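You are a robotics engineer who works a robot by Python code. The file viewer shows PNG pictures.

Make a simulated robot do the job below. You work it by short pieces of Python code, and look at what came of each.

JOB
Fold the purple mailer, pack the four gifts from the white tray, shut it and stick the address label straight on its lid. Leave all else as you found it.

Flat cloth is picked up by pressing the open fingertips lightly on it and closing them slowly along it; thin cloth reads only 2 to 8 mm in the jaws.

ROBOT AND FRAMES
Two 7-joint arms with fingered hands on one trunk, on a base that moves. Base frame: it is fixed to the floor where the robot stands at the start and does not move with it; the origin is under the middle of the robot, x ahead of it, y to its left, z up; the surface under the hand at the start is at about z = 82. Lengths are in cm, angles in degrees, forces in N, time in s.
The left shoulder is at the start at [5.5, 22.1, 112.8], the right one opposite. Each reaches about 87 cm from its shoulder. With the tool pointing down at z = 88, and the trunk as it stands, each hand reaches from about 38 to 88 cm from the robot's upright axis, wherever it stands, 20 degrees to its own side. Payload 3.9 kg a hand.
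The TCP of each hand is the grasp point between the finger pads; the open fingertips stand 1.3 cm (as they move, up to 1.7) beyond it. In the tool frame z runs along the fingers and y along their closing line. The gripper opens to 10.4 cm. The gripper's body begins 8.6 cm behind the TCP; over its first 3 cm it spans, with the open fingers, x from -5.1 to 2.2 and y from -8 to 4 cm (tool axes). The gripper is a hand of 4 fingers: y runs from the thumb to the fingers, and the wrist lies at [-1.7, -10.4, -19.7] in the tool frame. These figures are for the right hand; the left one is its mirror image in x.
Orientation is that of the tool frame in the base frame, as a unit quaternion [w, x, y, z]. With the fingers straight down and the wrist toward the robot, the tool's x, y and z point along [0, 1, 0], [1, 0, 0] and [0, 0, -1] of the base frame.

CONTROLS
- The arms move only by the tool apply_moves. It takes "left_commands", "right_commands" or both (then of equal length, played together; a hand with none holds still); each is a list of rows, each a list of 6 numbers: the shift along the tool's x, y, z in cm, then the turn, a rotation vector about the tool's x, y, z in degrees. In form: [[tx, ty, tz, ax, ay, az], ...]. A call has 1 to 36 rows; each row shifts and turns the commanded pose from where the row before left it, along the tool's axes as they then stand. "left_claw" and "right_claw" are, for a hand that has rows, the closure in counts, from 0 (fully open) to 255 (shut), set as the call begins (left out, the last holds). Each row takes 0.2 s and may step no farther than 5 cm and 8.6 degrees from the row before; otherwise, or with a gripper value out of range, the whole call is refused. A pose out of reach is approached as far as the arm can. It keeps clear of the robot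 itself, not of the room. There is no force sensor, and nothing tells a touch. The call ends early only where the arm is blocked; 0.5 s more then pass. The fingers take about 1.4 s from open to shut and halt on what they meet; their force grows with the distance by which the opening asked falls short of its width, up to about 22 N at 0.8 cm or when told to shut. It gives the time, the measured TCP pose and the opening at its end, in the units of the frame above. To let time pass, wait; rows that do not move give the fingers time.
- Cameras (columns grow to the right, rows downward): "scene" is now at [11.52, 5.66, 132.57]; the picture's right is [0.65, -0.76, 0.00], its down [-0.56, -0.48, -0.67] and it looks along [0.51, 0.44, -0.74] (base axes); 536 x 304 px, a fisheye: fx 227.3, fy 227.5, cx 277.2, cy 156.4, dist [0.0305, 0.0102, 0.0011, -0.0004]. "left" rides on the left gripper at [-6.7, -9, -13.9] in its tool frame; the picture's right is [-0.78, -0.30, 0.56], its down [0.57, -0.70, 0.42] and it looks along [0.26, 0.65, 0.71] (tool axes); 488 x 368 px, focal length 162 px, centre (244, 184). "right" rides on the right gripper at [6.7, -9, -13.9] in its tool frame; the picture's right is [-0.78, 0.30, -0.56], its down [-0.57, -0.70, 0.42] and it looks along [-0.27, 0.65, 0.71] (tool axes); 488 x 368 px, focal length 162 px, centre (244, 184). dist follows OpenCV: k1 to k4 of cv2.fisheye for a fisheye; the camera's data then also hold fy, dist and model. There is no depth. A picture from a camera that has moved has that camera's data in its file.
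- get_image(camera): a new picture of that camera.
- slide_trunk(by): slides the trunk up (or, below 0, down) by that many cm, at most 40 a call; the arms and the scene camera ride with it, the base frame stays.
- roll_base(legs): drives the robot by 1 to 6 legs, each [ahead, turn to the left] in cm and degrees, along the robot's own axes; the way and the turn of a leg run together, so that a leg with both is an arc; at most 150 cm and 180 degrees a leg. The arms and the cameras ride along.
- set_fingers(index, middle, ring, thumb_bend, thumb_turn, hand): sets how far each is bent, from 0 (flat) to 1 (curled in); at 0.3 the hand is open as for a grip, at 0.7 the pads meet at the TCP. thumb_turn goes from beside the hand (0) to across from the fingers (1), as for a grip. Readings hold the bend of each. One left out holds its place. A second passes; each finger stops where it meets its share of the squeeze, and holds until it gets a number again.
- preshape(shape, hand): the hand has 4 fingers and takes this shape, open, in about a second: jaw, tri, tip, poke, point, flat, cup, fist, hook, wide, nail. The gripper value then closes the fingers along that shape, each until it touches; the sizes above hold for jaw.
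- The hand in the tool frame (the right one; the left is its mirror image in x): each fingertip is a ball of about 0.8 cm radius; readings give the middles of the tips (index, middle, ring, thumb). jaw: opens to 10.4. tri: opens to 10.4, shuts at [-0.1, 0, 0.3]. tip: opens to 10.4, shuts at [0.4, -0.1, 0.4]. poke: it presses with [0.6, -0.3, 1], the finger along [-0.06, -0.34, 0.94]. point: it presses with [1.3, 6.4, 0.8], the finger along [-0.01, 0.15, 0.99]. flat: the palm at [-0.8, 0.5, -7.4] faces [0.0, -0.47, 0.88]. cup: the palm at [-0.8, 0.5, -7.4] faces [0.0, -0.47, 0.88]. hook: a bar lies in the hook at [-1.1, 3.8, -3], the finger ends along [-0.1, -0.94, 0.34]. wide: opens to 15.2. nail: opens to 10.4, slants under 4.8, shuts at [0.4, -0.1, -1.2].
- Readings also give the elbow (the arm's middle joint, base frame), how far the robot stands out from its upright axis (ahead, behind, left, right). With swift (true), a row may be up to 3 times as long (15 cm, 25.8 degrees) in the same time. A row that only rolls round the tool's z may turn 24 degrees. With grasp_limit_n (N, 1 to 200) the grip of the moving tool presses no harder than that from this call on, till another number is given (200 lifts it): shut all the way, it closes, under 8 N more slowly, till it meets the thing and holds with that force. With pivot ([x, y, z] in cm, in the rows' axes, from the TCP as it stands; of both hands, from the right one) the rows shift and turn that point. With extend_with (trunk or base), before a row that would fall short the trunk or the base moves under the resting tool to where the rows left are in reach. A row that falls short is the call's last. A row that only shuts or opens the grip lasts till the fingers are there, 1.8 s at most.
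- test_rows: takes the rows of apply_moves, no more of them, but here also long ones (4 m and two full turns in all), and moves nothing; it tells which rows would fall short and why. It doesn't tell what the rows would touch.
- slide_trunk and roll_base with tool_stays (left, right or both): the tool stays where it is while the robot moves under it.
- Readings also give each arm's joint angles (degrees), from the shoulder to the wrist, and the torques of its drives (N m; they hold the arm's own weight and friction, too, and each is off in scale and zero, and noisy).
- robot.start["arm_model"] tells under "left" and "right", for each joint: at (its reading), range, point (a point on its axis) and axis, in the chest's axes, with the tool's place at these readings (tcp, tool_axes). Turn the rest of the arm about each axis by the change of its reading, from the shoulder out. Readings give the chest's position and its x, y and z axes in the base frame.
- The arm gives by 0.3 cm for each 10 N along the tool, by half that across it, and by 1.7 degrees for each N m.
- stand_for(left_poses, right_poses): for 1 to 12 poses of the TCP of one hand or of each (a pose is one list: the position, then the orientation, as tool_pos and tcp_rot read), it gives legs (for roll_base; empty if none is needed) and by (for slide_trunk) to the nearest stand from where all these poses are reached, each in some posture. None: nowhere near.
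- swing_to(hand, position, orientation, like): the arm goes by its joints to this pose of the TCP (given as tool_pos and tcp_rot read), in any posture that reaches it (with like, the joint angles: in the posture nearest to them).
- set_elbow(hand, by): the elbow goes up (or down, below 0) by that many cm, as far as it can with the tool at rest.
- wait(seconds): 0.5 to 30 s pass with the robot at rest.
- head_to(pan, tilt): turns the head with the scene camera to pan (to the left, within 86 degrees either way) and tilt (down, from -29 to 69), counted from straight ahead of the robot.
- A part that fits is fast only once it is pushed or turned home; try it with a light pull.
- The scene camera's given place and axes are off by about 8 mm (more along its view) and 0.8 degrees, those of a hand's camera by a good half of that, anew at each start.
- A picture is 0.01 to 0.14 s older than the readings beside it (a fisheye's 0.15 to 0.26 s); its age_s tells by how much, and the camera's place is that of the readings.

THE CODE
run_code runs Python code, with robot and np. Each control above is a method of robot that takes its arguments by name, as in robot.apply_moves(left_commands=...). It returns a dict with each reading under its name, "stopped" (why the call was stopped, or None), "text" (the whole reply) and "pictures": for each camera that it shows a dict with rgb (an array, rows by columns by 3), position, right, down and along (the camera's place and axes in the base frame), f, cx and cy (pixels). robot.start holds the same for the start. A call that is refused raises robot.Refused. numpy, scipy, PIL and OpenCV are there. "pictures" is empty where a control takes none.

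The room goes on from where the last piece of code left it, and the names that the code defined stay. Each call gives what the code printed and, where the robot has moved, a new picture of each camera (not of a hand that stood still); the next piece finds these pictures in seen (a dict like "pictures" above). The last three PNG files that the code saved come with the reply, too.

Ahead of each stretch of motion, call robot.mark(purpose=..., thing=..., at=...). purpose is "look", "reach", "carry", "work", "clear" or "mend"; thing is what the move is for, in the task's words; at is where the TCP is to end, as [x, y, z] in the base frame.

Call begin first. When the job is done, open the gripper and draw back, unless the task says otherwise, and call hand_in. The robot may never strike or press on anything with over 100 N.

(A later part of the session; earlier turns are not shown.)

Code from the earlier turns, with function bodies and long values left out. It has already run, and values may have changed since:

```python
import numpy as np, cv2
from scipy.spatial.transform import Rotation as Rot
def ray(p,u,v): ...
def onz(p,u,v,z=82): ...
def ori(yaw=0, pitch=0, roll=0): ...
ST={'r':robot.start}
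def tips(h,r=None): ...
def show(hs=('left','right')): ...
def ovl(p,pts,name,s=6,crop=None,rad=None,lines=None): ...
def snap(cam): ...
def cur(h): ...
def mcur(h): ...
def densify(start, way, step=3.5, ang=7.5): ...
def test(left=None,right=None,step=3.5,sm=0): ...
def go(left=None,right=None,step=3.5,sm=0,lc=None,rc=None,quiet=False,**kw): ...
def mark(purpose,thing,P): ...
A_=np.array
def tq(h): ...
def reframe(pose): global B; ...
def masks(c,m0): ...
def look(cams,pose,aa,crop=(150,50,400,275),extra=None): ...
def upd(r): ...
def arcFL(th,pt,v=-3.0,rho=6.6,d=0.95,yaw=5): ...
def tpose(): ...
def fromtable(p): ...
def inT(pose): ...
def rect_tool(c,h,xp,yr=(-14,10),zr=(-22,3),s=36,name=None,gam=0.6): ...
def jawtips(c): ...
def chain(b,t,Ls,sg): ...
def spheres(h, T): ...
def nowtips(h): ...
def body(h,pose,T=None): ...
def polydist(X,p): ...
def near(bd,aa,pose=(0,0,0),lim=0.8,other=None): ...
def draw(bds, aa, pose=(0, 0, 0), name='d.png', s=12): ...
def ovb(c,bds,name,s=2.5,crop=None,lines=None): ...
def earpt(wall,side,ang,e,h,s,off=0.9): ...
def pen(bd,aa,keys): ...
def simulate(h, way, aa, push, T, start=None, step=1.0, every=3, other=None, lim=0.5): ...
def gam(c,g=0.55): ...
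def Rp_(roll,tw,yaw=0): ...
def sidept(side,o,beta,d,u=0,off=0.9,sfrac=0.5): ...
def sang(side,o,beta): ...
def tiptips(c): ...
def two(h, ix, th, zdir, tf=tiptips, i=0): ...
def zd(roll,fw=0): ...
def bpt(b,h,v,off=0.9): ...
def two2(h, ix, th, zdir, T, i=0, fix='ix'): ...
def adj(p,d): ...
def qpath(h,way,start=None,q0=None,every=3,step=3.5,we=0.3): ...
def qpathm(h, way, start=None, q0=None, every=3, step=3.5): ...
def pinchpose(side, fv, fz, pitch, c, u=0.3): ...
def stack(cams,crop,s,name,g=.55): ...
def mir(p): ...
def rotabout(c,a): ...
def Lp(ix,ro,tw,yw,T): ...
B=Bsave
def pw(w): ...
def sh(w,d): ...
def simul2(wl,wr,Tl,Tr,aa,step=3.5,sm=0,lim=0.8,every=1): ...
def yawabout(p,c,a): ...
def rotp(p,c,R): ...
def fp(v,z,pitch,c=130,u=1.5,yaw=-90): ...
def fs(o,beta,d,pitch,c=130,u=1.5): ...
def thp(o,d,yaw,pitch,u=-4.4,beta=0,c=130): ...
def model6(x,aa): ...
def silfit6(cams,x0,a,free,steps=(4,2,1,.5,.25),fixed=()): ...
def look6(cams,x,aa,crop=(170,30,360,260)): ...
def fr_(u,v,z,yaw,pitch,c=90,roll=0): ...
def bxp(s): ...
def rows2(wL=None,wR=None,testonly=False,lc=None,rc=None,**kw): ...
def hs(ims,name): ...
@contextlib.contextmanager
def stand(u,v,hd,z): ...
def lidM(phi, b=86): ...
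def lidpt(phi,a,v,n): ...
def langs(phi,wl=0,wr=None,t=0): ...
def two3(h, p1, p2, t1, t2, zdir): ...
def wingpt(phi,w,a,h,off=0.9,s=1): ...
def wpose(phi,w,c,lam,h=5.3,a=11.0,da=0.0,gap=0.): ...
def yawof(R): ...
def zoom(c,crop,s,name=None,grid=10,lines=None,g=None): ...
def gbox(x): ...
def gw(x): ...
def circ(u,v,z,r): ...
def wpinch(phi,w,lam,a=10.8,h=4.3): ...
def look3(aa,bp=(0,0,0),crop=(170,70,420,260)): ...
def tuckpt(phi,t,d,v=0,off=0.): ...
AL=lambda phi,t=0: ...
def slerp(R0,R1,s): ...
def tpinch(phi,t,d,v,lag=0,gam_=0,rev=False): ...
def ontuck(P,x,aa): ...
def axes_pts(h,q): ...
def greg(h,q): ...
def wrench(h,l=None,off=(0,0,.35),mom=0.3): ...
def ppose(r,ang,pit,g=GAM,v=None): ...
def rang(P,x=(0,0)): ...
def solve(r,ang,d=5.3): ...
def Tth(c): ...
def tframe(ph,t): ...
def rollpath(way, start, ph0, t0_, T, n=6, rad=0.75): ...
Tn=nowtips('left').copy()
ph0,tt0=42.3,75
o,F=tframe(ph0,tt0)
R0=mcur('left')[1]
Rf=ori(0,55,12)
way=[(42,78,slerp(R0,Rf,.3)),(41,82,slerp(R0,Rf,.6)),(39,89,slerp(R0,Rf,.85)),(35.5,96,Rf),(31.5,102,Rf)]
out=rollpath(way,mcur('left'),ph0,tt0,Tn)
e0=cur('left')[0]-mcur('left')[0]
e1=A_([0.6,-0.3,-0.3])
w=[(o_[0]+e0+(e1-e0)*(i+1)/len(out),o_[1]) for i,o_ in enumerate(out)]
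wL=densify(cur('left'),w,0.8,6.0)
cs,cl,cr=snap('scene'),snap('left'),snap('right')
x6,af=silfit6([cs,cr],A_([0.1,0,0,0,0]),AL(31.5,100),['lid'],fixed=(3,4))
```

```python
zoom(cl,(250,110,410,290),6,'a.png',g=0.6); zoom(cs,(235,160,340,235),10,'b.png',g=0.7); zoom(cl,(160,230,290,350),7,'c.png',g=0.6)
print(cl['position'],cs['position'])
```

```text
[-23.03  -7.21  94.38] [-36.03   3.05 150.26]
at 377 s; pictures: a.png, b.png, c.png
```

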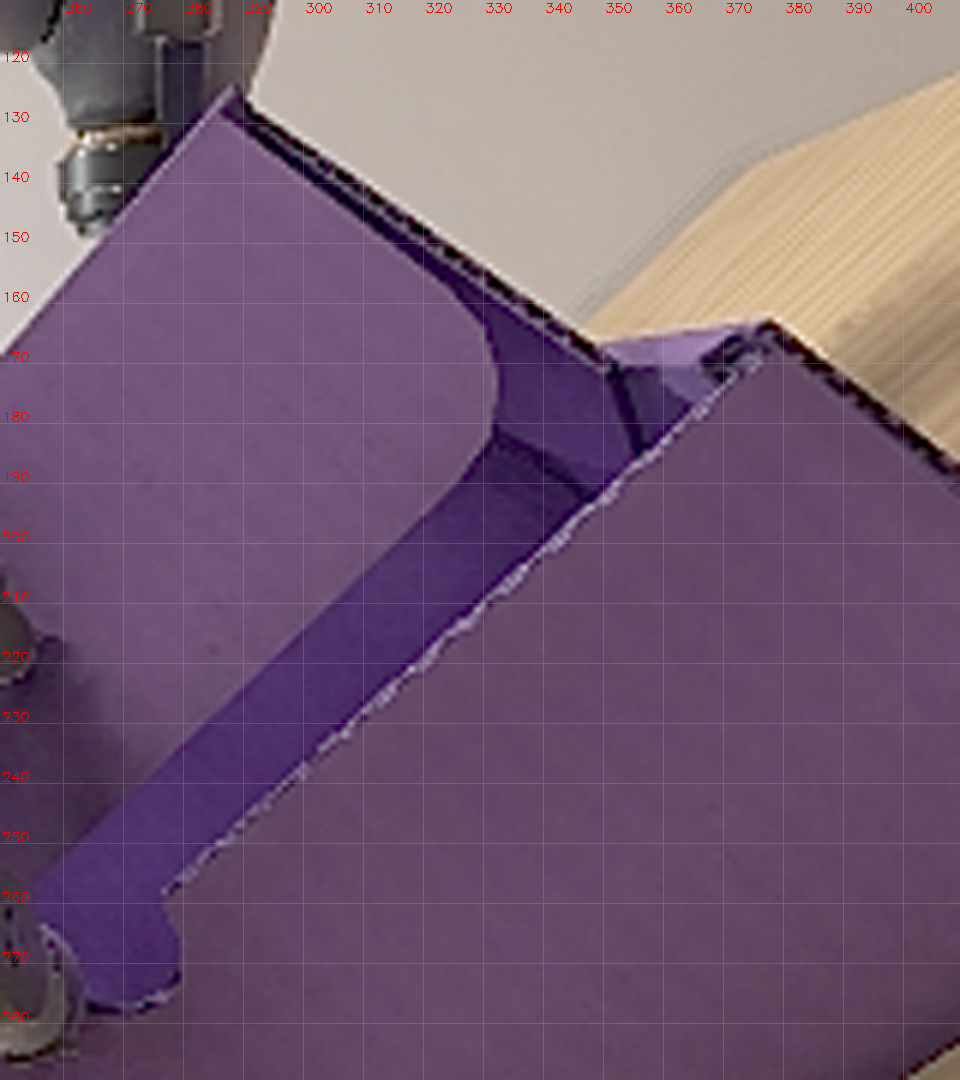

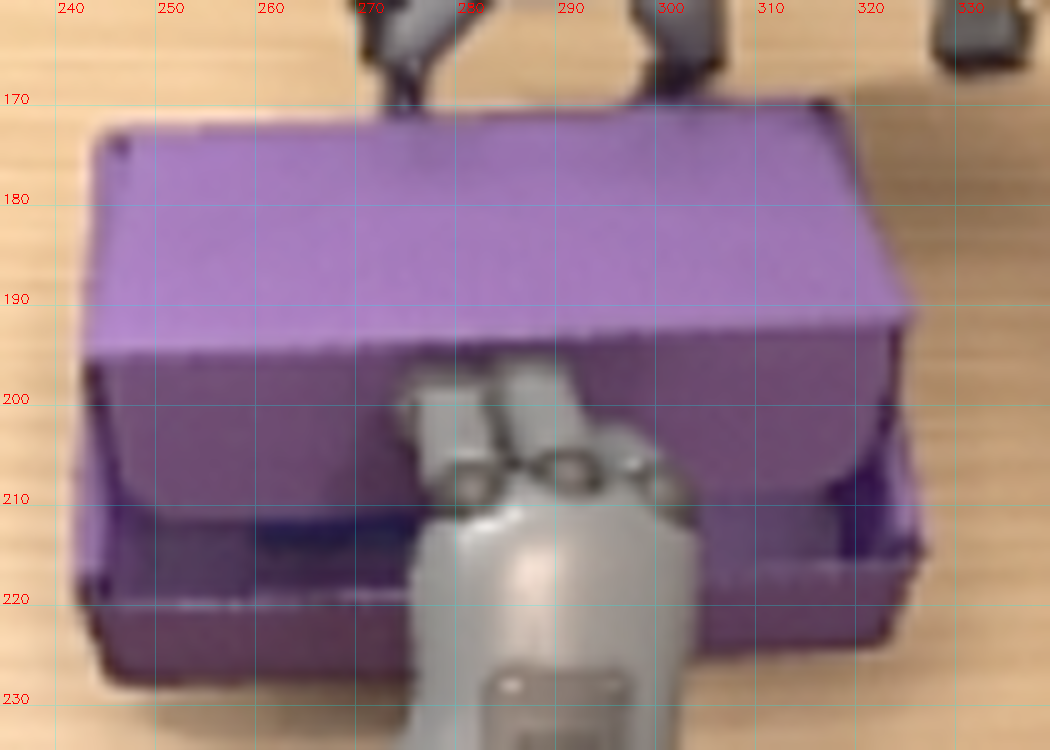

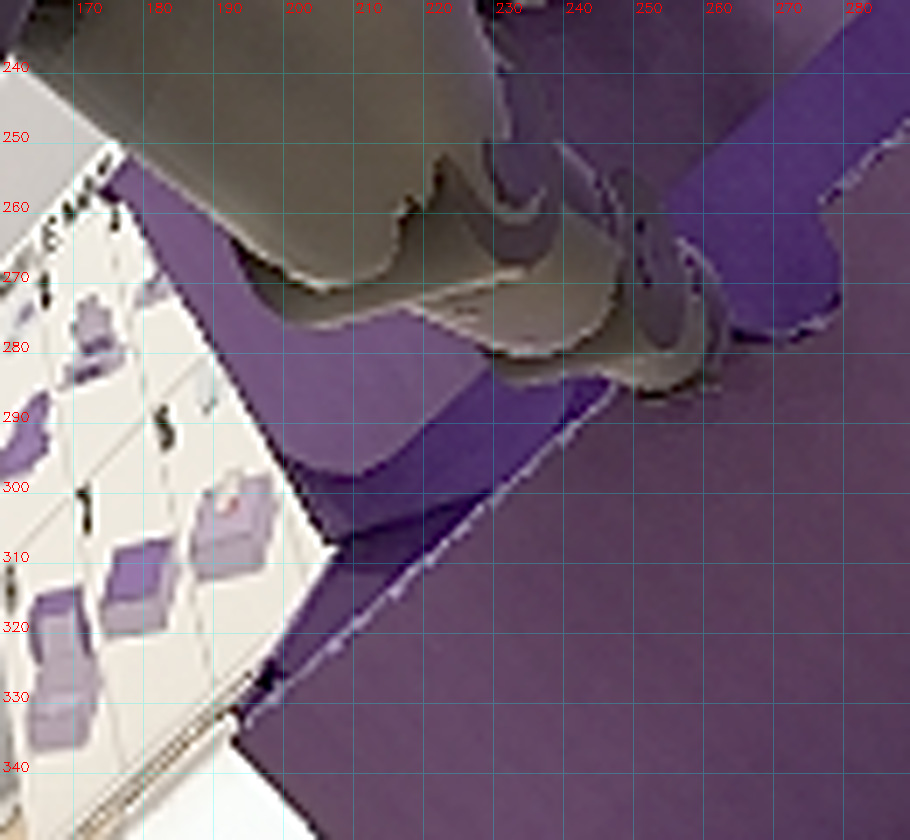

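```python
def plane_of(c,p1,p2):
    n=np.cross(ray(c,*p1),ray(c,*p2)); n/=np.linalg.norm(n); return n,n@A_(c['position'])
def line2(c1,a1,b1,c2,a2,b2,vs=(-9,0,9)):
    n1,d1=plane_of(c1,a1,b1); n2,d2=plane_of(c2,a2,b2)
    return A_([np.linalg.solve(A_([n1,n2,[0,1,0]]),[d1,d2,v]) for v in vs]).round(2).tolist()
print('edge ',line2(cl,(322,192.8),(230,282),cs,(251,211.5),(313,208.7)))
print('wall ',line2(cl,(371,173),(197,331),cs,(246,220),(322,215.8)))
print('crease',line2(cl,(285,124),(250,168),cs,(244,195.3),(324,191.2)))
for ph,t in ((31.5,102),(32.5,100)): print(tuckpt(ph,t,7.1).round(2),tuckpt(ph,t,0).round(2))
print([onz(cs,*p,z=84.5).round(1) for p in ((261,214.2),(275,213.5))])
```

```text
edge  [[-6.82, -9.0, 91.28], [-6.73, 0.0, 91.25], [-6.64, 9.0, 91.22]]
wall  [[-8.84, -9.0, 90.28], [-8.88, 0.0, 90.34], [-8.92, 9.0, 90.41]]
crease [[-5.36, -9.0, 98.38], [-5.19, 0.0, 98.1], [-5.02, 9.0, 97.83]]
[-7.    0.   91.14] [-4.63  0.   97.83]
[-7.2  0.  91.5] [-4.49  0.   98.06]
[array([-4.4,  7.5, 84.5]), array([-4.4,  3. , 84.5])]
at 377 s; pictures: none, as the robot has not moved
```

```python
Tn=nowtips('left').copy(); ph0,tt0=31.8,101
way=[(28.5,100,ori(0,51,10)),(24.5,98,ori(0,48,8)),(20,95,ori(0,46,7))]
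out=rollpath(way,mcur('left'),ph0,tt0,Tn)
for P,R,ph,t,C_ in out: print(ph,t,P.round(1),'d',C_[:,0].round(1),'off',C_[:,2].round(1),near(body('left',(P,R),Tn),dict(AL(ph,t),f=84),lim=1.2),tuckpt(ph,t,7.1).round(1))
e0=cur('left')[0]-mcur('left')[0]
w=[(o_[0]+e0,o_[1]) for o_ in out]
wL=densify(cur('left'),w,0.7,6.0); rows2(wL,testonly=True)
mark('work','tuck flap of the purple mailer',w[-1][0])
rows2(wL); print(tq('left'),ST['r']['left_fingertips'])
cs,cl,cr=snap('scene'),snap('left'),snap('right')
x6,af=silfit6([cs,cr],A_([0.1,0,0,0,0]),dict(AL(20,95),f=85),['lid'],fixed=(3,4))
print('phi',180-af['b']-af['lid']); print(ontuck(B.l(tips('left')),x6,af))
look6([cs,cl,cr],x6,af,crop=(220,130,360,250))
```

```text
28.5 100.0 [-7.2 -0.6 93.9] d [3.9 3.3 2.7] off [0.7 0.7 0.7] {'f': (0.6, 'th3'), 'lid': (1.1, 'ring2'), 't': (-0.2, 'mid3')} [-7.3  0.  90.4]
24.5 98.0 [-7.6 -0.6 93.1] d [3.7 3.2 2.6] off [0.8 0.7 0.7] {'lid': (0.8, 'ring2'), 't': (-0.2, 'ring3')} [-7.5  0.  89.4]
20.0 95.0 [-8.  -0.6 92. ] d [3.6 3.1 2.6] off [0.9 0.7 0.7] {'lid': (0.7, 'ring2'), 't': (-0.2, 'ring3')} [-7.8  0.  88.2]
every row is in reach
left fingertips at the last pose, as now bent (base frame): [[45.0, 16.4, 91.7], [44.4, 18.0, 92.1], [43.9, 19.8, 92.7], [40.8, 16.6, 88.2]]
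[np.float64(0.5)]
left tcp(B) [-7.81 -0.64 92.08] err [-0.26  0.11  0.33] 0.2 w 4.03 q [ -18   12  -55  119   99   52 -114] bend [0.72, 0.71, 0.7, 0.38, 1.0]
   tips(B) [[-7.55, -1.35, 91.8], [-7.31, 0.4, 92.25], [-7.11, 2.28, 92.77], [-11.23, 0.6, 88.29]]
t 378.3 chest [5.09, 2.53, 129.67]
[ 2.29 -5.03 -0.69  7.67 -0.55 -0.23  0.07] [[-0.74, 0.04, 0.32], [1.06, 0.37, 0.33], [2.99, 0.71, 0.27], [0.76, -5.19, 0.25]]
pose [-0.02  0.   -0.3   0.    0.  ] {'lid': 61.5} 2046
phi 32.5
[[ 6.96 -1.39  0.2 ]
 [ 6.45  0.37  0.2 ]
 [ 5.9   2.25  0.12]
 [11.77  0.54 -1.45]]
at 378 s; pictures: scene, left, a.png, b.png, c.png
```

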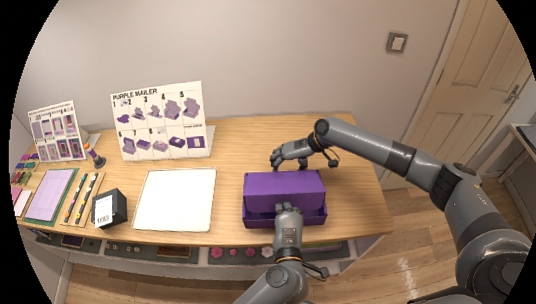

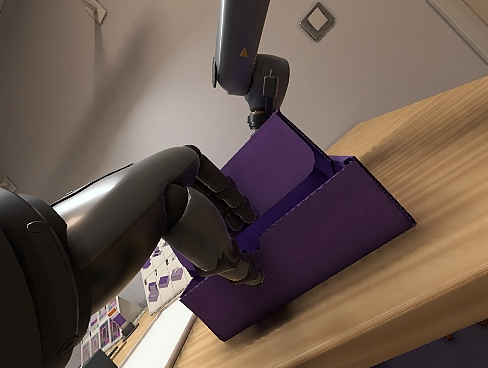

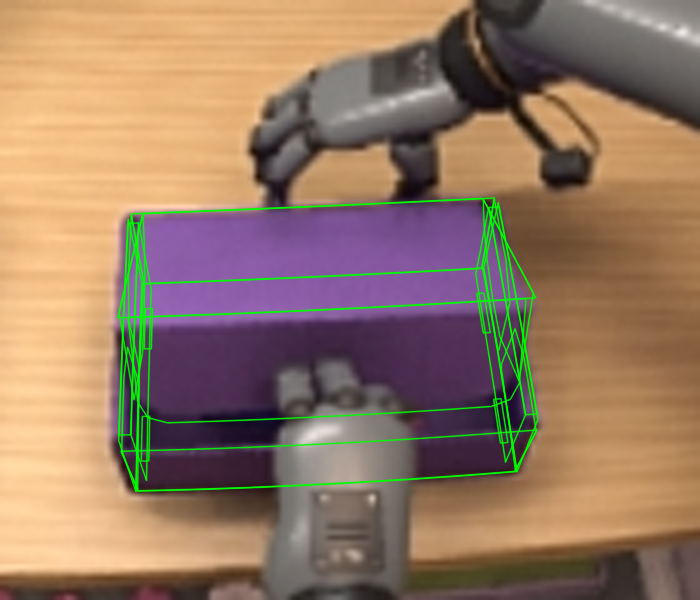

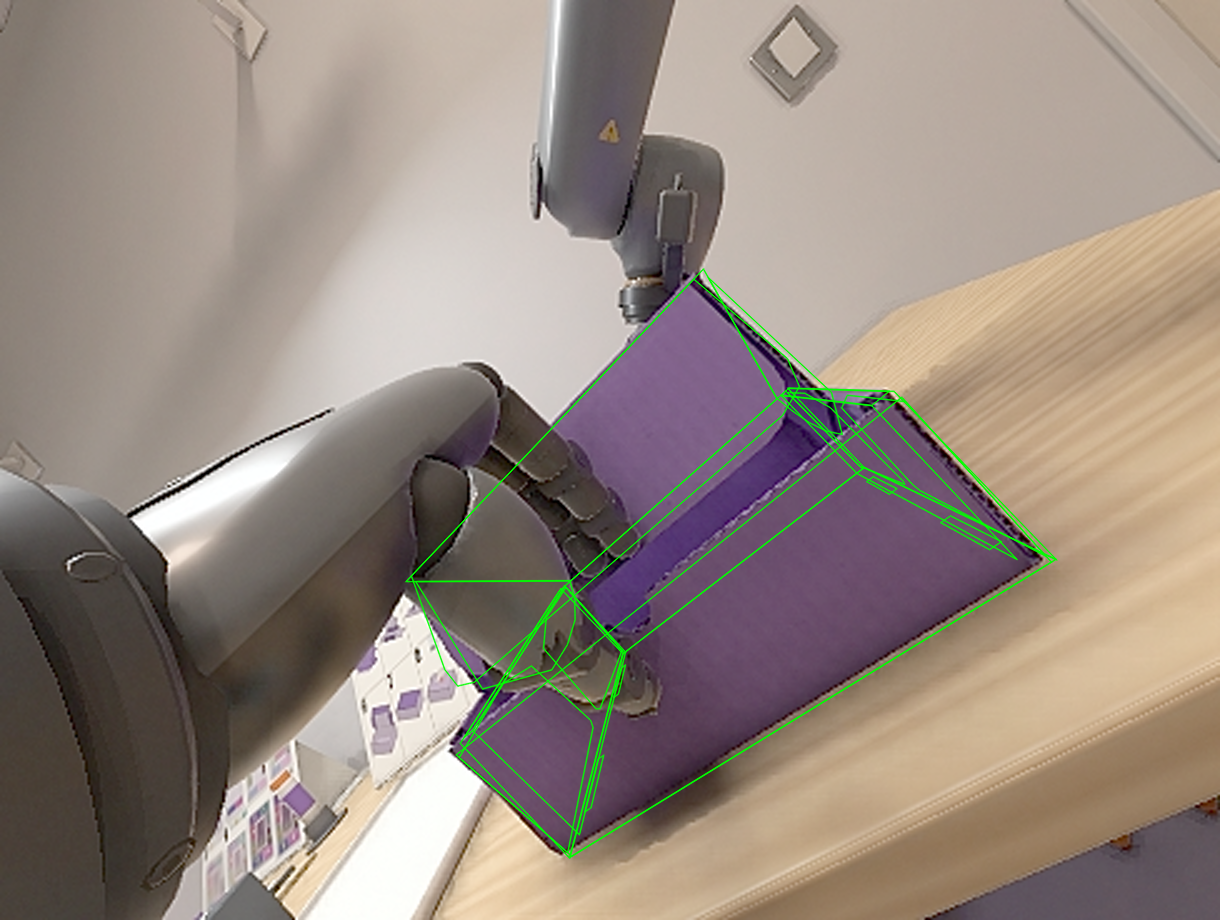

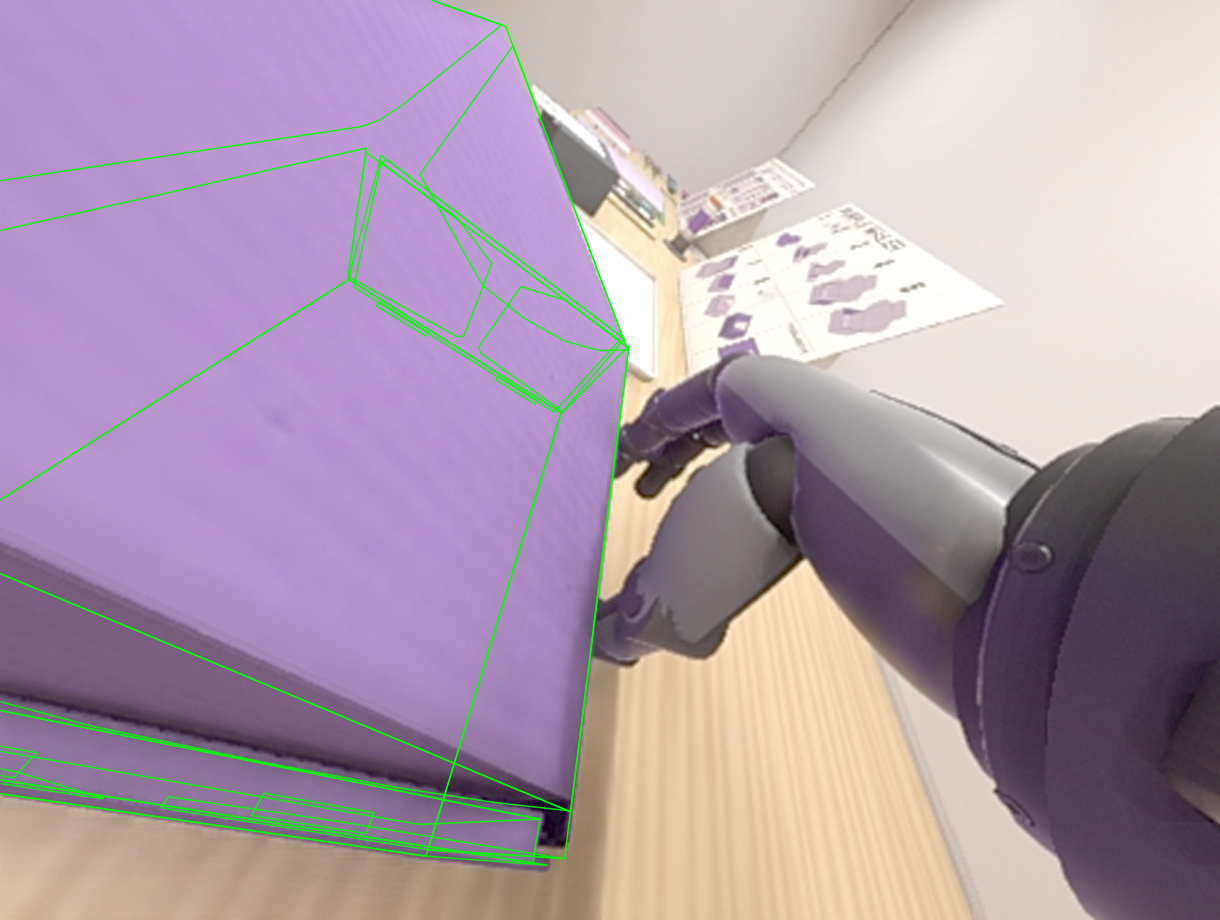

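```python
show(('right',)); print(ST['r']['right_fingertips'])
zoom(cr,(150,100,300,350),4,'a.png',g=0.7)
TR=jawtips(100); 
def rp(c,R,v):  # pose with the middle between index and thumb tips at (u,z)=c
    mid=(TR[0]+TR[3])/2; return A_([c[0],v,c[1]])-R@mid,R
c0=cur('right'); mid=(TR[0]+TR[3])/2; print('cmd mid',(c0[0]+c0[1]@mid).round(2),(c0[0]+TR@c0[1].T).round(2).tolist())
print(near(body('right',mcur('right')),AL(32.5,98),lim=1))
def onlid(ph,a,off): p=lidpt(ph,a,0,-off); return (p[0],p[2])
R0_=ori(83,0,0)
st=[rp((9.1,89.0),ori(83,5,0),-1.4),rp((9.1,89.8),R0_,-1.3),rp(onlid(32.5,0.1,0.7),R0_,-1.1),rp(onlid(32.5,4,0.7),R0_,-0.3),rp(onlid(32,9,0.7),R0_,0.5)]
bl=body('left',mcur('left'))
for p in st: print(p[0].round(2),near(body('right',p,TR),AL(32.5,98),lim=1,other=bl))
pr=[rp(onlid(ph,9,0.6),R0_,0.5) for ph in (24,16,8,0)]
for p,ph in zip(pr,(24,16,8,0)): print(p[0].round(2),near(body('right',p,TR),AL(ph,95),lim=1,other=bl))
test(right=st+pr,step=1.0); qpathm('right',st+pr,step=1.0)
```

```text
right tcp(B) [ 9.59 -1.69 88.41] err [ 0.03 -0.09  0.21] 0.4 w 6.13 q [ 50  42 -61  79 104 -46 -57] bend [0.46, 0.46, 0.46, 0.47, 1.0]
   tips(B) [[9.0, 2.24, 88.73], [11.11, 2.06, 88.79], [13.33, 1.79, 89.12], [9.42, -5.56, 87.48]]
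t 378.3 chest [5.09, 2.53, 129.67]
[[1.05, 3.83, 0.36], [-1.07, 3.91, 0.32], [-3.31, 3.96, 0.0], [-0.28, -3.96, 0.23]]
cmd mid [ 9.06 -1.54 87.94] [[9.04, 2.39, 88.54], [11.14, 2.21, 88.49], [13.32, 1.87, 88.89], [9.09, -5.48, 87.33]]
{'b': (-0.3, 'ix3'), 'lid': (-0.3, 'ix3')}
[ 9.6  -1.43 89.26] {'b': (-0.3, 'th3'), 'lid': (-0.2, 'ix3')}
[ 9.6  -1.31 90.06] {'b': (-0.3, 'ix3'), 'lid': (-0.3, 'ix3')}
[ 9.26 -1.11 90.71] {'b': (-0.3, 'ix3'), 'lid': (-0.3, 'ix3')}
[ 5.97 -0.31 92.81] {'lid': (-0.3, 'ix3')}
[ 1.7   0.49 95.43] {'lid': (-0.4, 'ix3')}
[ 0.99  0.49 94.28] {'lid': (-0.4, 'ix3')}
[ 0.48  0.49 93.13] {'lid': (-0.4, 'ix3')}
[ 0.13  0.49 91.92] {'lid': (-0.4, 'ix3')}
[-0.04  0.49 90.67] {'lid': (-0.4, 'mid3')}
22 rows: every row is in reach
right fingertips at the last pose, as now bent (base frame): [[48.9, 24.4, 90.4], [50.9, 25.1, 90.5], [53.0, 25.7, 90.9], [52.5, 17.3, 90.6]]
   0 [ 51  42 -63  81 101 -46 -53] 0.0
   3 [ 57  43 -68  85  94 -49 -41] 0.0
   6 [ 56  47 -68  94  91 -48 -34] 0.0
   9 [ 56  50 -69 101  88 -47 -29] 0.0
   12 [ 55  53 -69 107  85 -47 -24] 0.0
   15 [ 54  53 -70 110  82 -46 -22] 0.0
   18 [ 53  53 -71 110  80 -44 -22] 0.0
   21 [ 51  52 -72 108  79 -43 -22] 0.0
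at 378 s; pictures: scene, a.png
```

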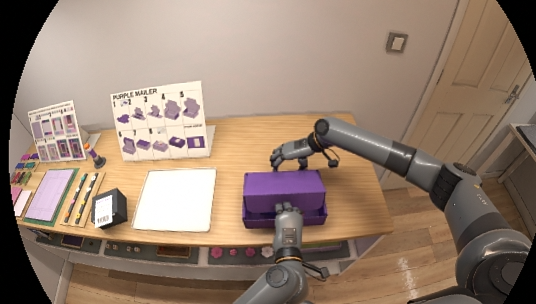

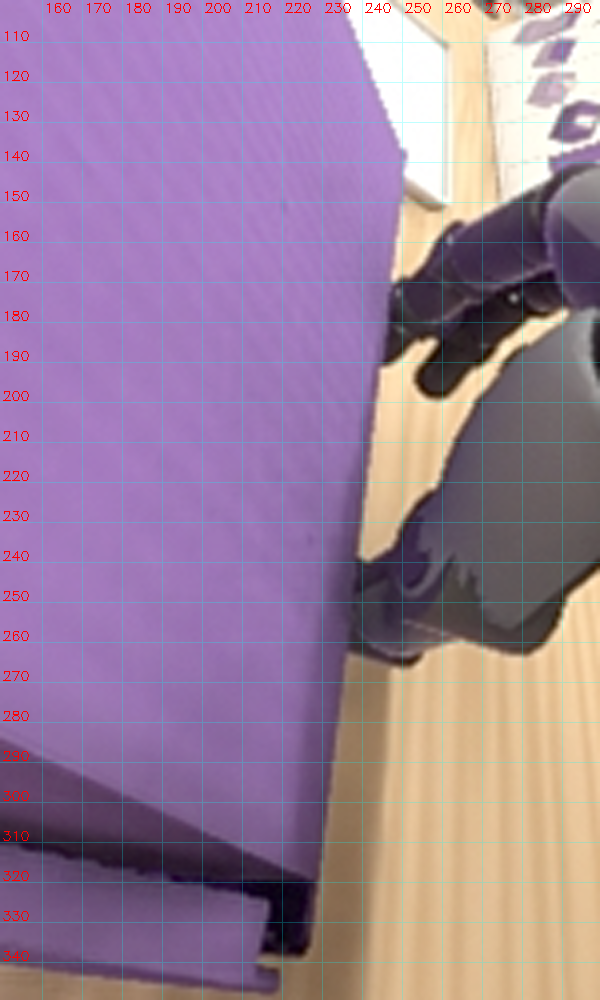

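```python
mark('reach','lid of the purple mailer',st[-1][0])
w=[st[0]+(0.6,),st[1]+(0.6,),st[2]+(0.5,),st[3]+(1.0,),st[4]+(1.0,)]
go(right=w); show(('left',)); print(tq('right'),ST['r']['right_fingertips'])
cs,cl,cr=snap('scene'),snap('left'),snap('right')
x6,af=silfit6([cs,cr],A_([0.1,0,0,0,0]),dict(AL(31,97),f=85),['lid'],fixed=(3,4))
print('phi',180-af['b']-af['lid']); print(ontuck(B.l(tips('left')),x6,af))
look6([cs,cl,cr],x6,af,crop=(220,130,360,250))
```

```text
right tcp(B) [ 1.58  0.43 95.75] err [-0.13 -0.06  0.32] 0.4 w 6.33 q [ 56  54 -69 110  84 -47 -22] bend [0.46, 0.46, 0.46, 0.45, 0.99]
   tips(B) [[1.06, 4.36, 95.32], [3.11, 4.18, 95.44], [5.34, 3.96, 95.77], [1.09, -3.58, 95.39]]
t 381.9 chest [5.08, 2.51, 129.64]
left tcp(B) [-7.93 -0.64 91.86] err [-0.38  0.11  0.11] 0.3 w 4.03 q [ -18   12  -55  119   99   52 -114] bend [0.72, 0.71, 0.7, 0.38, 1.0]
   tips(B) [[-7.68, -1.36, 91.58], [-7.61, 0.46, 91.94], [-7.23, 2.28, 92.54], [-11.35, 0.59, 88.07]]
t 381.9 chest [5.08, 2.51, 129.64]
[12.77  4.49  7.89  2.57 -0.02  0.3   0.23] [[0.99, 3.84, 0.43], [-1.07, 3.91, 0.32], [-3.31, 3.96, 0.0], [0.0, -4.04, 0.36]]
pose [-0.65  0.25  1.05  0.    0.  ] {'lid': 63.5} 1855
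phi 30.5
[[ 6.44 -1.48  0.3 ]
 [ 6.06  0.34  0.25]
 [ 5.35  2.15  0.39]
 [11.1   0.54 -1.64]]
at 382 s; pictures: scene, right, a.png, b.png, c.png
```

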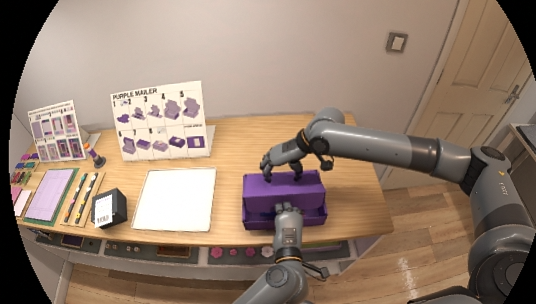

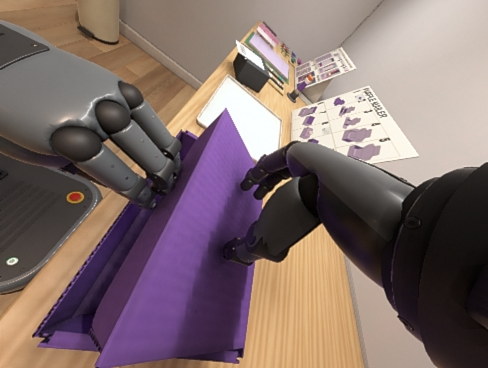

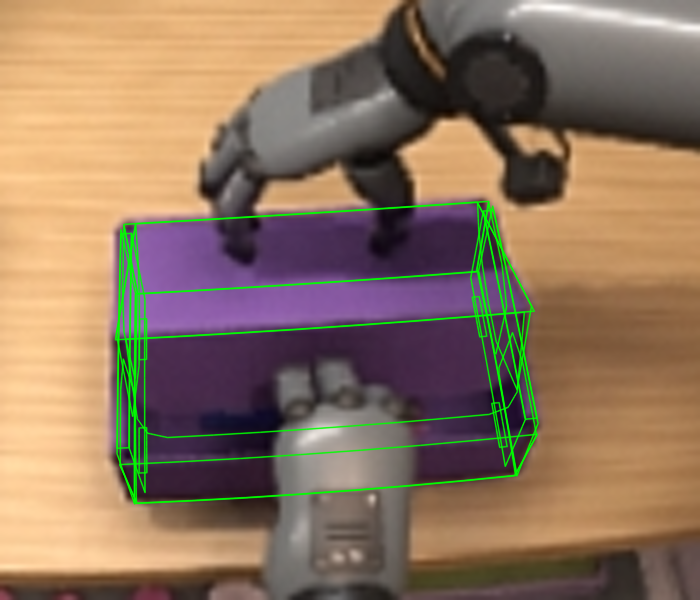

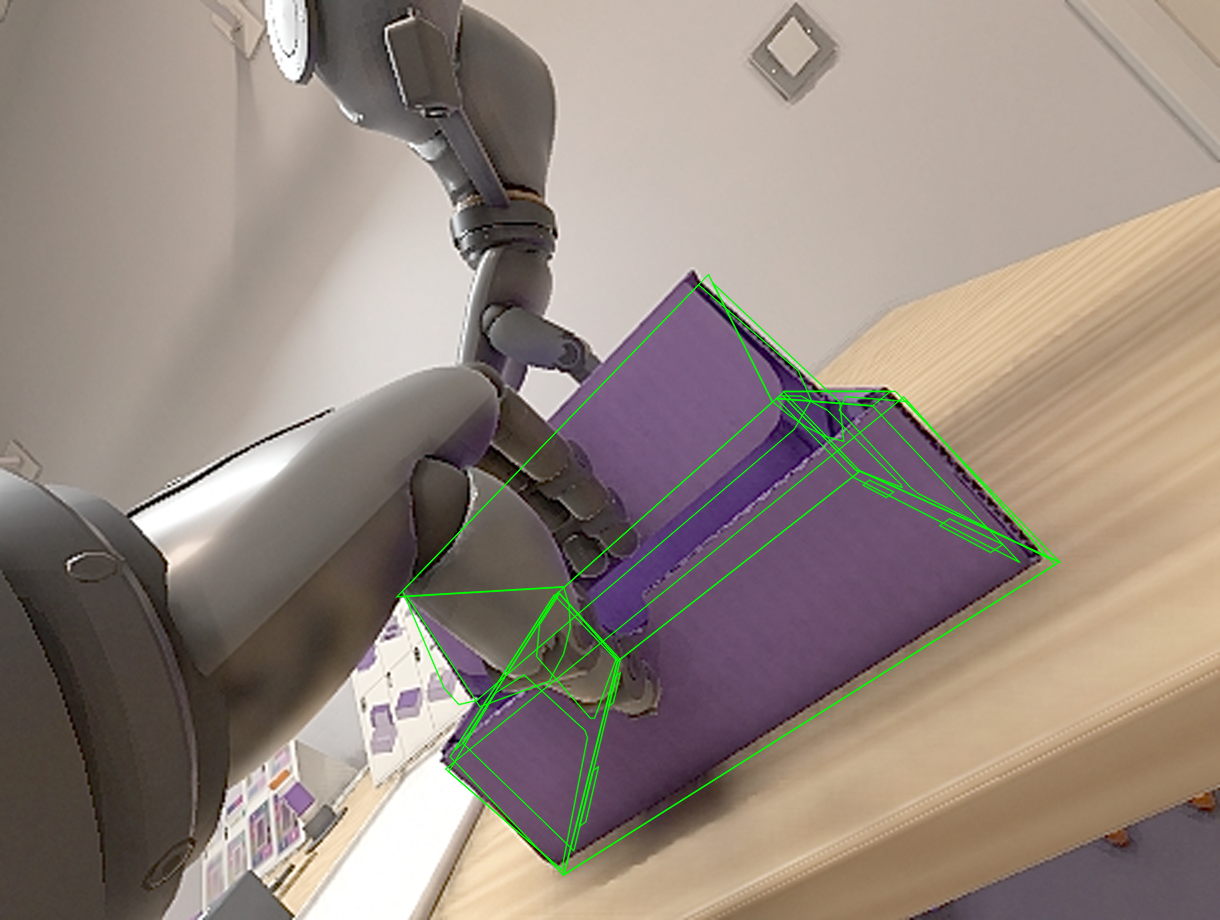

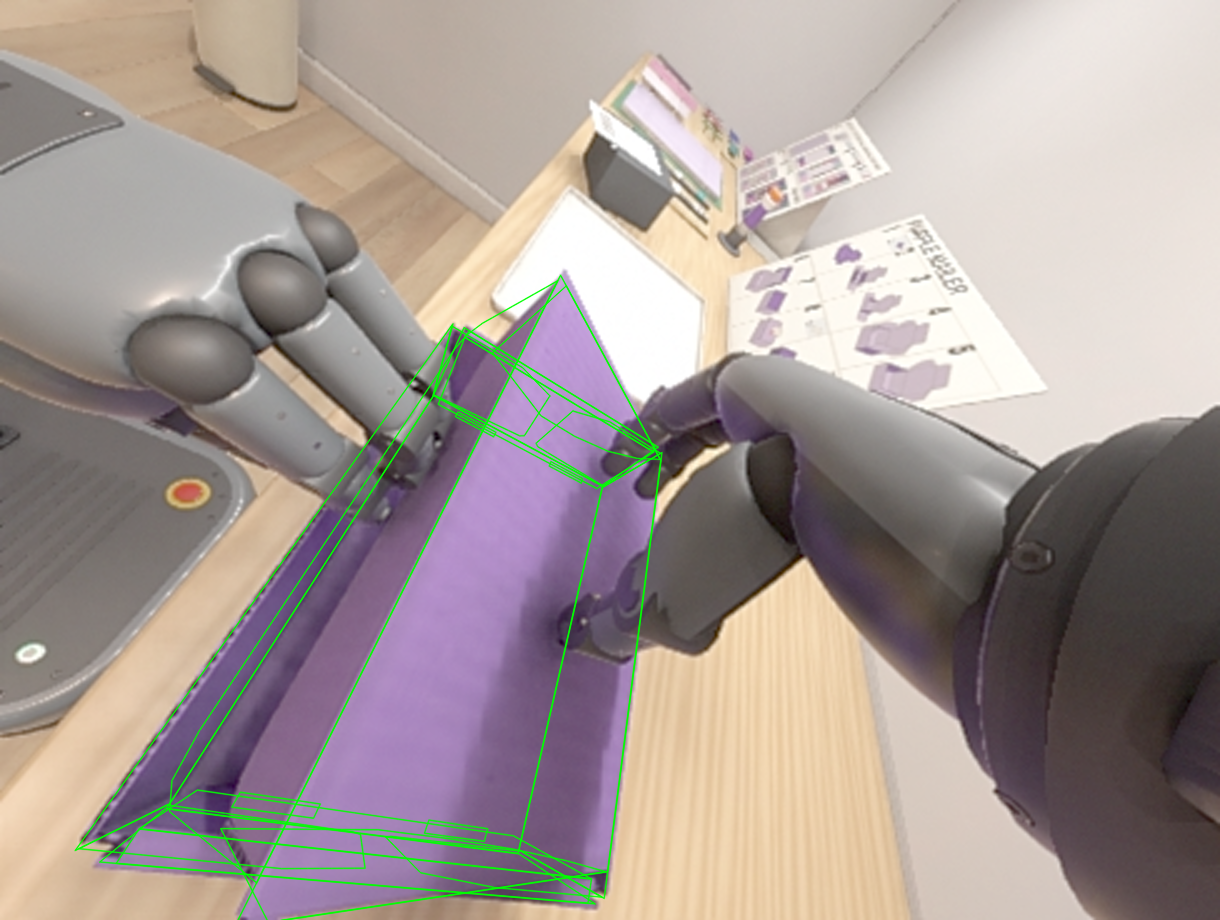

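```python
reframe((-0.45,0.15,0.8)); x6=np.zeros(5)
c0=cur('right'); H=lidM(0)[0]
def arcR(dph,c=None):
    c=c or c0; mid=c[0]+c[1]@((TR[0]+TR[3])/2); Rr=Rot.from_euler('y',-dph,degrees=True).as_matrix()
    return (c[0]+(Rr@(mid-H)+H-mid),c[1])
w=[arcR(d) for d in (3,6,9,12)]; print([p[0].round(2) for p in w])
mark('work','lid of the purple mailer',w[-1][0])
rows2(wR=w); show(('left',)); print(tq('right'),ST['r']['right_fingertips'])
cs,cl,cr=snap('scene'),snap('left'),snap('right')
x6,af=silfit6([cs,cr],A_([0.,0,0,0,0]),dict(AL(23,99),f=85),['lid'],fixed=(3,4))
print('phi',180-af['b']-af['lid']); print(ontuck(B.l(tips('left')),x6,af))
look6([cs,cl,cr],x6,af,crop=(220,130,360,250))
```

```text
[array([ 1.89,  0.31, 95.07]), array([ 1.63,  0.31, 94.69]), array([ 1.4 ,  0.31, 94.3 ]), array([ 1.19,  0.31, 93.9 ])]
right tcp(B) [ 1.41  0.42 94.49] err [0.22 0.11 0.59] 0.5 w 6.27 q [ 55  54 -70 110  82 -46 -21] bend [0.46, 0.46, 0.46, 0.46, 1.0]
   tips(B) [[0.96, 4.35, 94.05], [3.01, 4.14, 94.18], [5.23, 3.89, 94.52], [0.94, -3.68, 94.19]]
t 383.2 chest [5.06, 2.49, 129.64]
left tcp(B) [-7.65 -0.58 91.75] err [-0.54  0.22  0.  ] 0.3 w 4.03 q [ -18   12  -56  119   99   52 -114] bend [0.72, 0.73, 0.7, 0.39, 1.0]
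   tips(B) [[-7.41, -1.3, 91.47], [-7.52, 0.46, 91.56], [-7.21, 2.39, 92.45], [-11.07, 0.7, 87.98]]
t 383.2 chest [5.06, 2.49, 129.64]
[ 9.01  3.36  4.03  3.64  0.74 -0.4   0.32] [[0.99, 3.84, 0.43], [-1.07, 3.91, 0.32], [-3.31, 3.96, 0.0], [-0.08, -4.12, 0.3]]
pose [-0.06 -0.06 -0.9   0.    0.  ] {'lid': 72.0} 1818
phi 22.0
[[ 4.34 -1.35 -0.59]
 [ 4.28  0.4  -0.75]
 [ 3.35  2.34 -0.68]
 [ 8.57  0.59 -3.41]]
at 383 s; pictures: scene, right, a.png, b.png, c.png
```

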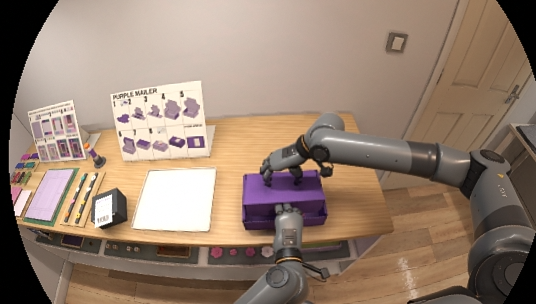

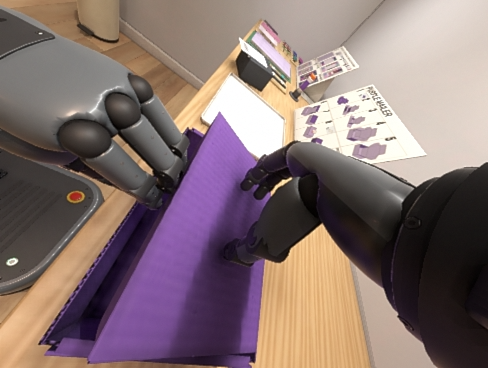

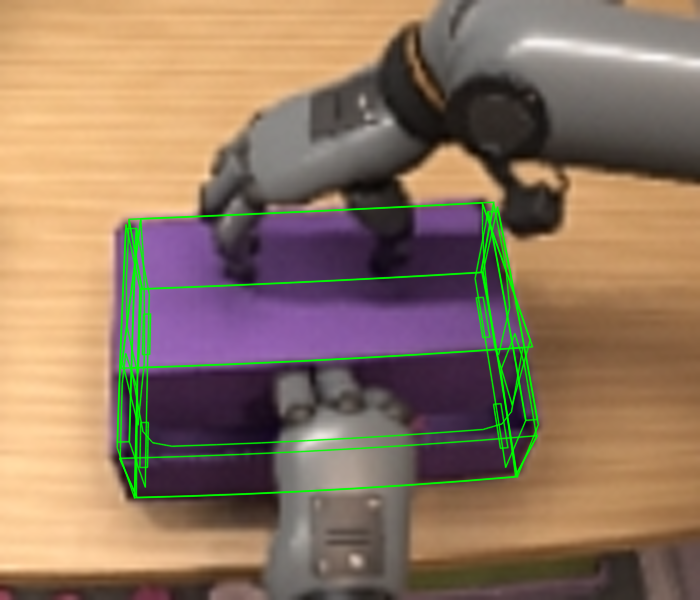

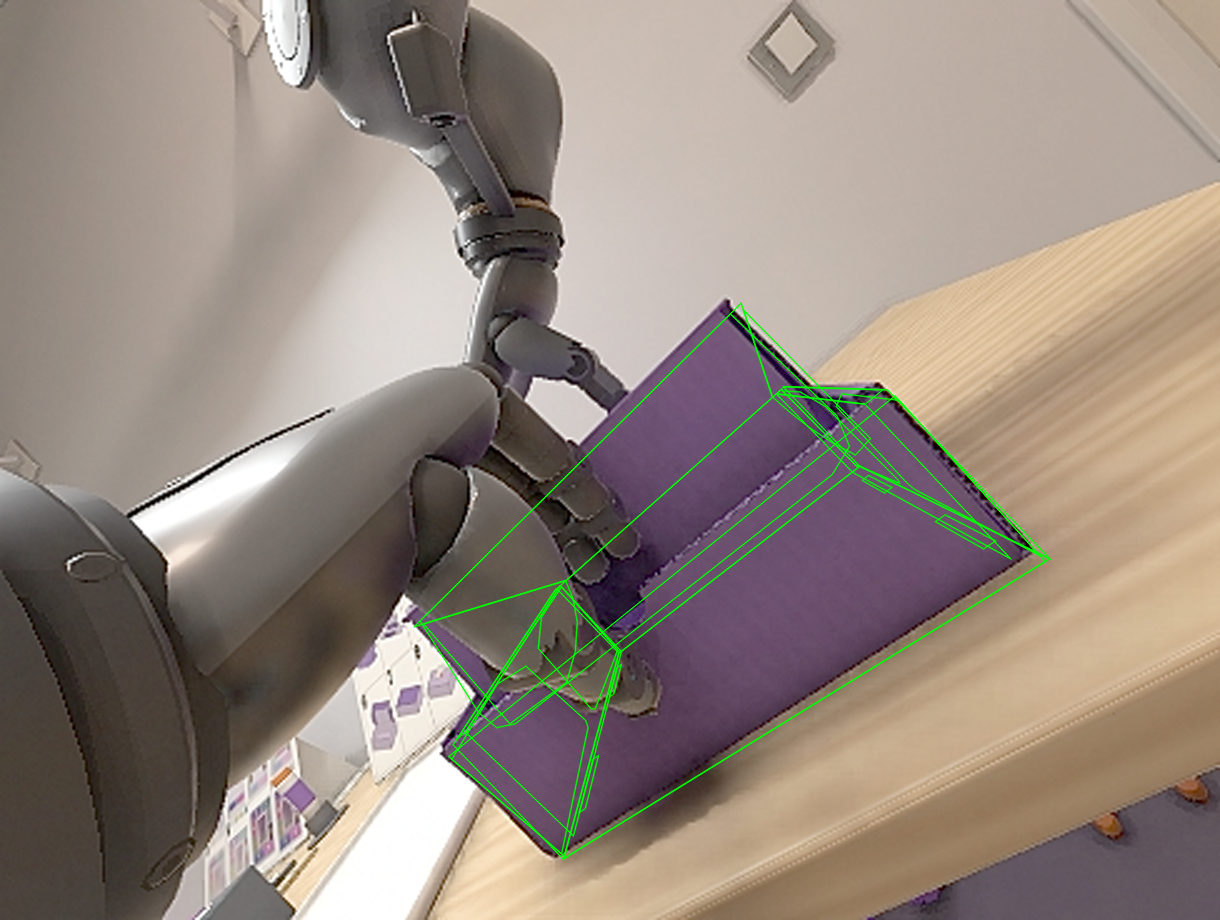

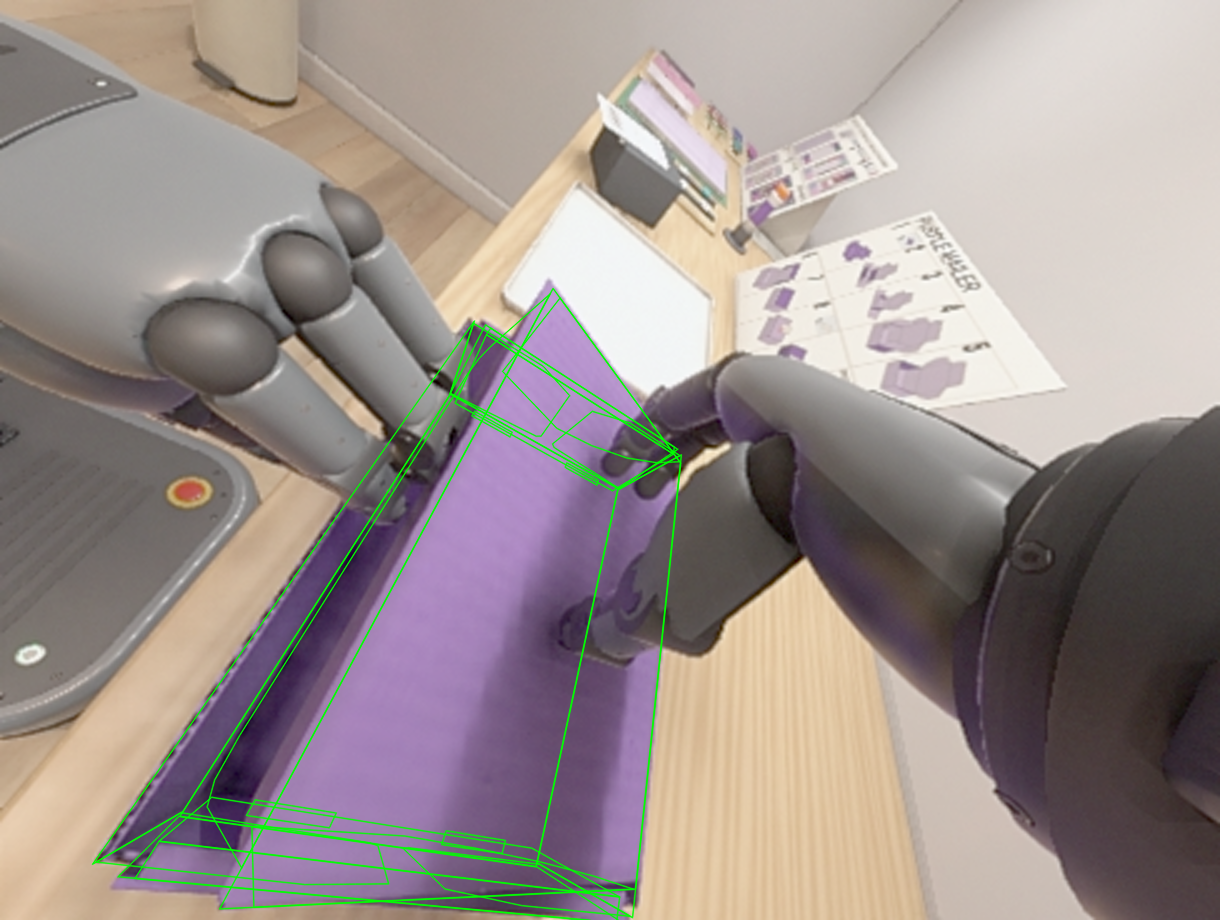

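```python
cL=cur('left')
dl=[(0,0,0),(-.25,0,0.05),(-.7,0,.25),(-1.6,0,.7),(-3,.3,1.4),(-4.5,1,2.2),(-5.7,2,3),(-6.3,2.8,3.5)]
wL=[adj(cL,A_(d)) for d in dl]; wR=[arcR(d) for d in (15,18,21,24,27,29.5,31.5,33)]
rows2(wL,wR,testonly=True); print(wR[-1][0])
mark('work','lid of the purple mailer',wR[-1][0])
rows2(wL,wR); print(tq('right'),ST['r']['right_fingertips'])
cs,cl,cr=snap('scene'),snap('left'),snap('right')
x6,af=silfit6([cs,cr,cl],A_([0.,0,0,0,0]),dict(AL(3,88),f=85),['lid','f'],fixed=(3,4))
print('phi',180-af['b']-af['lid'])
ovl(gam(cs,.7),[],'a.png',7,(220,140,360,250)); ovl(gam(cl,.6),[],'b.png',2.5); ovl(gam(cr,.7),[],'c.png',2.5)
```

```text
every row is in reach
left fingertips at the last pose, as now bent (base frame): [[38.1, 16.3, 95.3], [37.2, 17.8, 95.4], [36.8, 19.6, 96.1], [33.9, 16.5, 91.7]]
right fingertips at the last pose, as now bent (base frame): [[48.8, 24.4, 90.7], [50.8, 25.0, 90.7], [52.9, 25.7, 91.1], [52.2, 17.1, 90.7]]
[np.float64(1.6), np.float64(0.4)]
[ 0.33  0.31 90.86]
left tcp(B) [-13.54   2.14  95.57] err [-0.13  0.14  0.32] 0.4 w 4.03 q [ -27   21  -61  133   95   54 -116] bend [0.72, 0.71, 0.7, 0.38, 1.0]
   tips(B) [[-13.3, 1.42, 95.29], [-12.96, 3.3, 95.61], [-12.9, 5.06, 96.31], [-16.96, 3.43, 91.8]]
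right tcp(B) [ 0.14  0.37 91.28] err [-0.19  0.06  0.42] 0.3 w 6.24 q [ 51  53 -72 110  79 -43 -22] bend [0.46, 0.46, 0.46, 0.46, 1.0]
   tips(B) [[-0.32, 4.31, 90.87], [1.74, 4.1, 90.98], [3.96, 3.84, 91.31], [-0.32, -3.65, 90.99]]
t 386.0 chest [5.07, 2.5, 129.64]
[11.79  5.39  7.26  2.1  -0.48  0.26  0.01] [[0.99, 3.84, 0.43], [-1.07, 3.91, 0.32], [-3.31, 3.96, 0.0], [-0.09, -4.05, 0.27]]
pose [ 0.12  0.12 -0.75  0.    0.  ] {'lid': 90.5, 'f': 83.5} 1147
phi 3.5
at 386 s; pictures: scene, right, left, a.png, b.png, c.png
```

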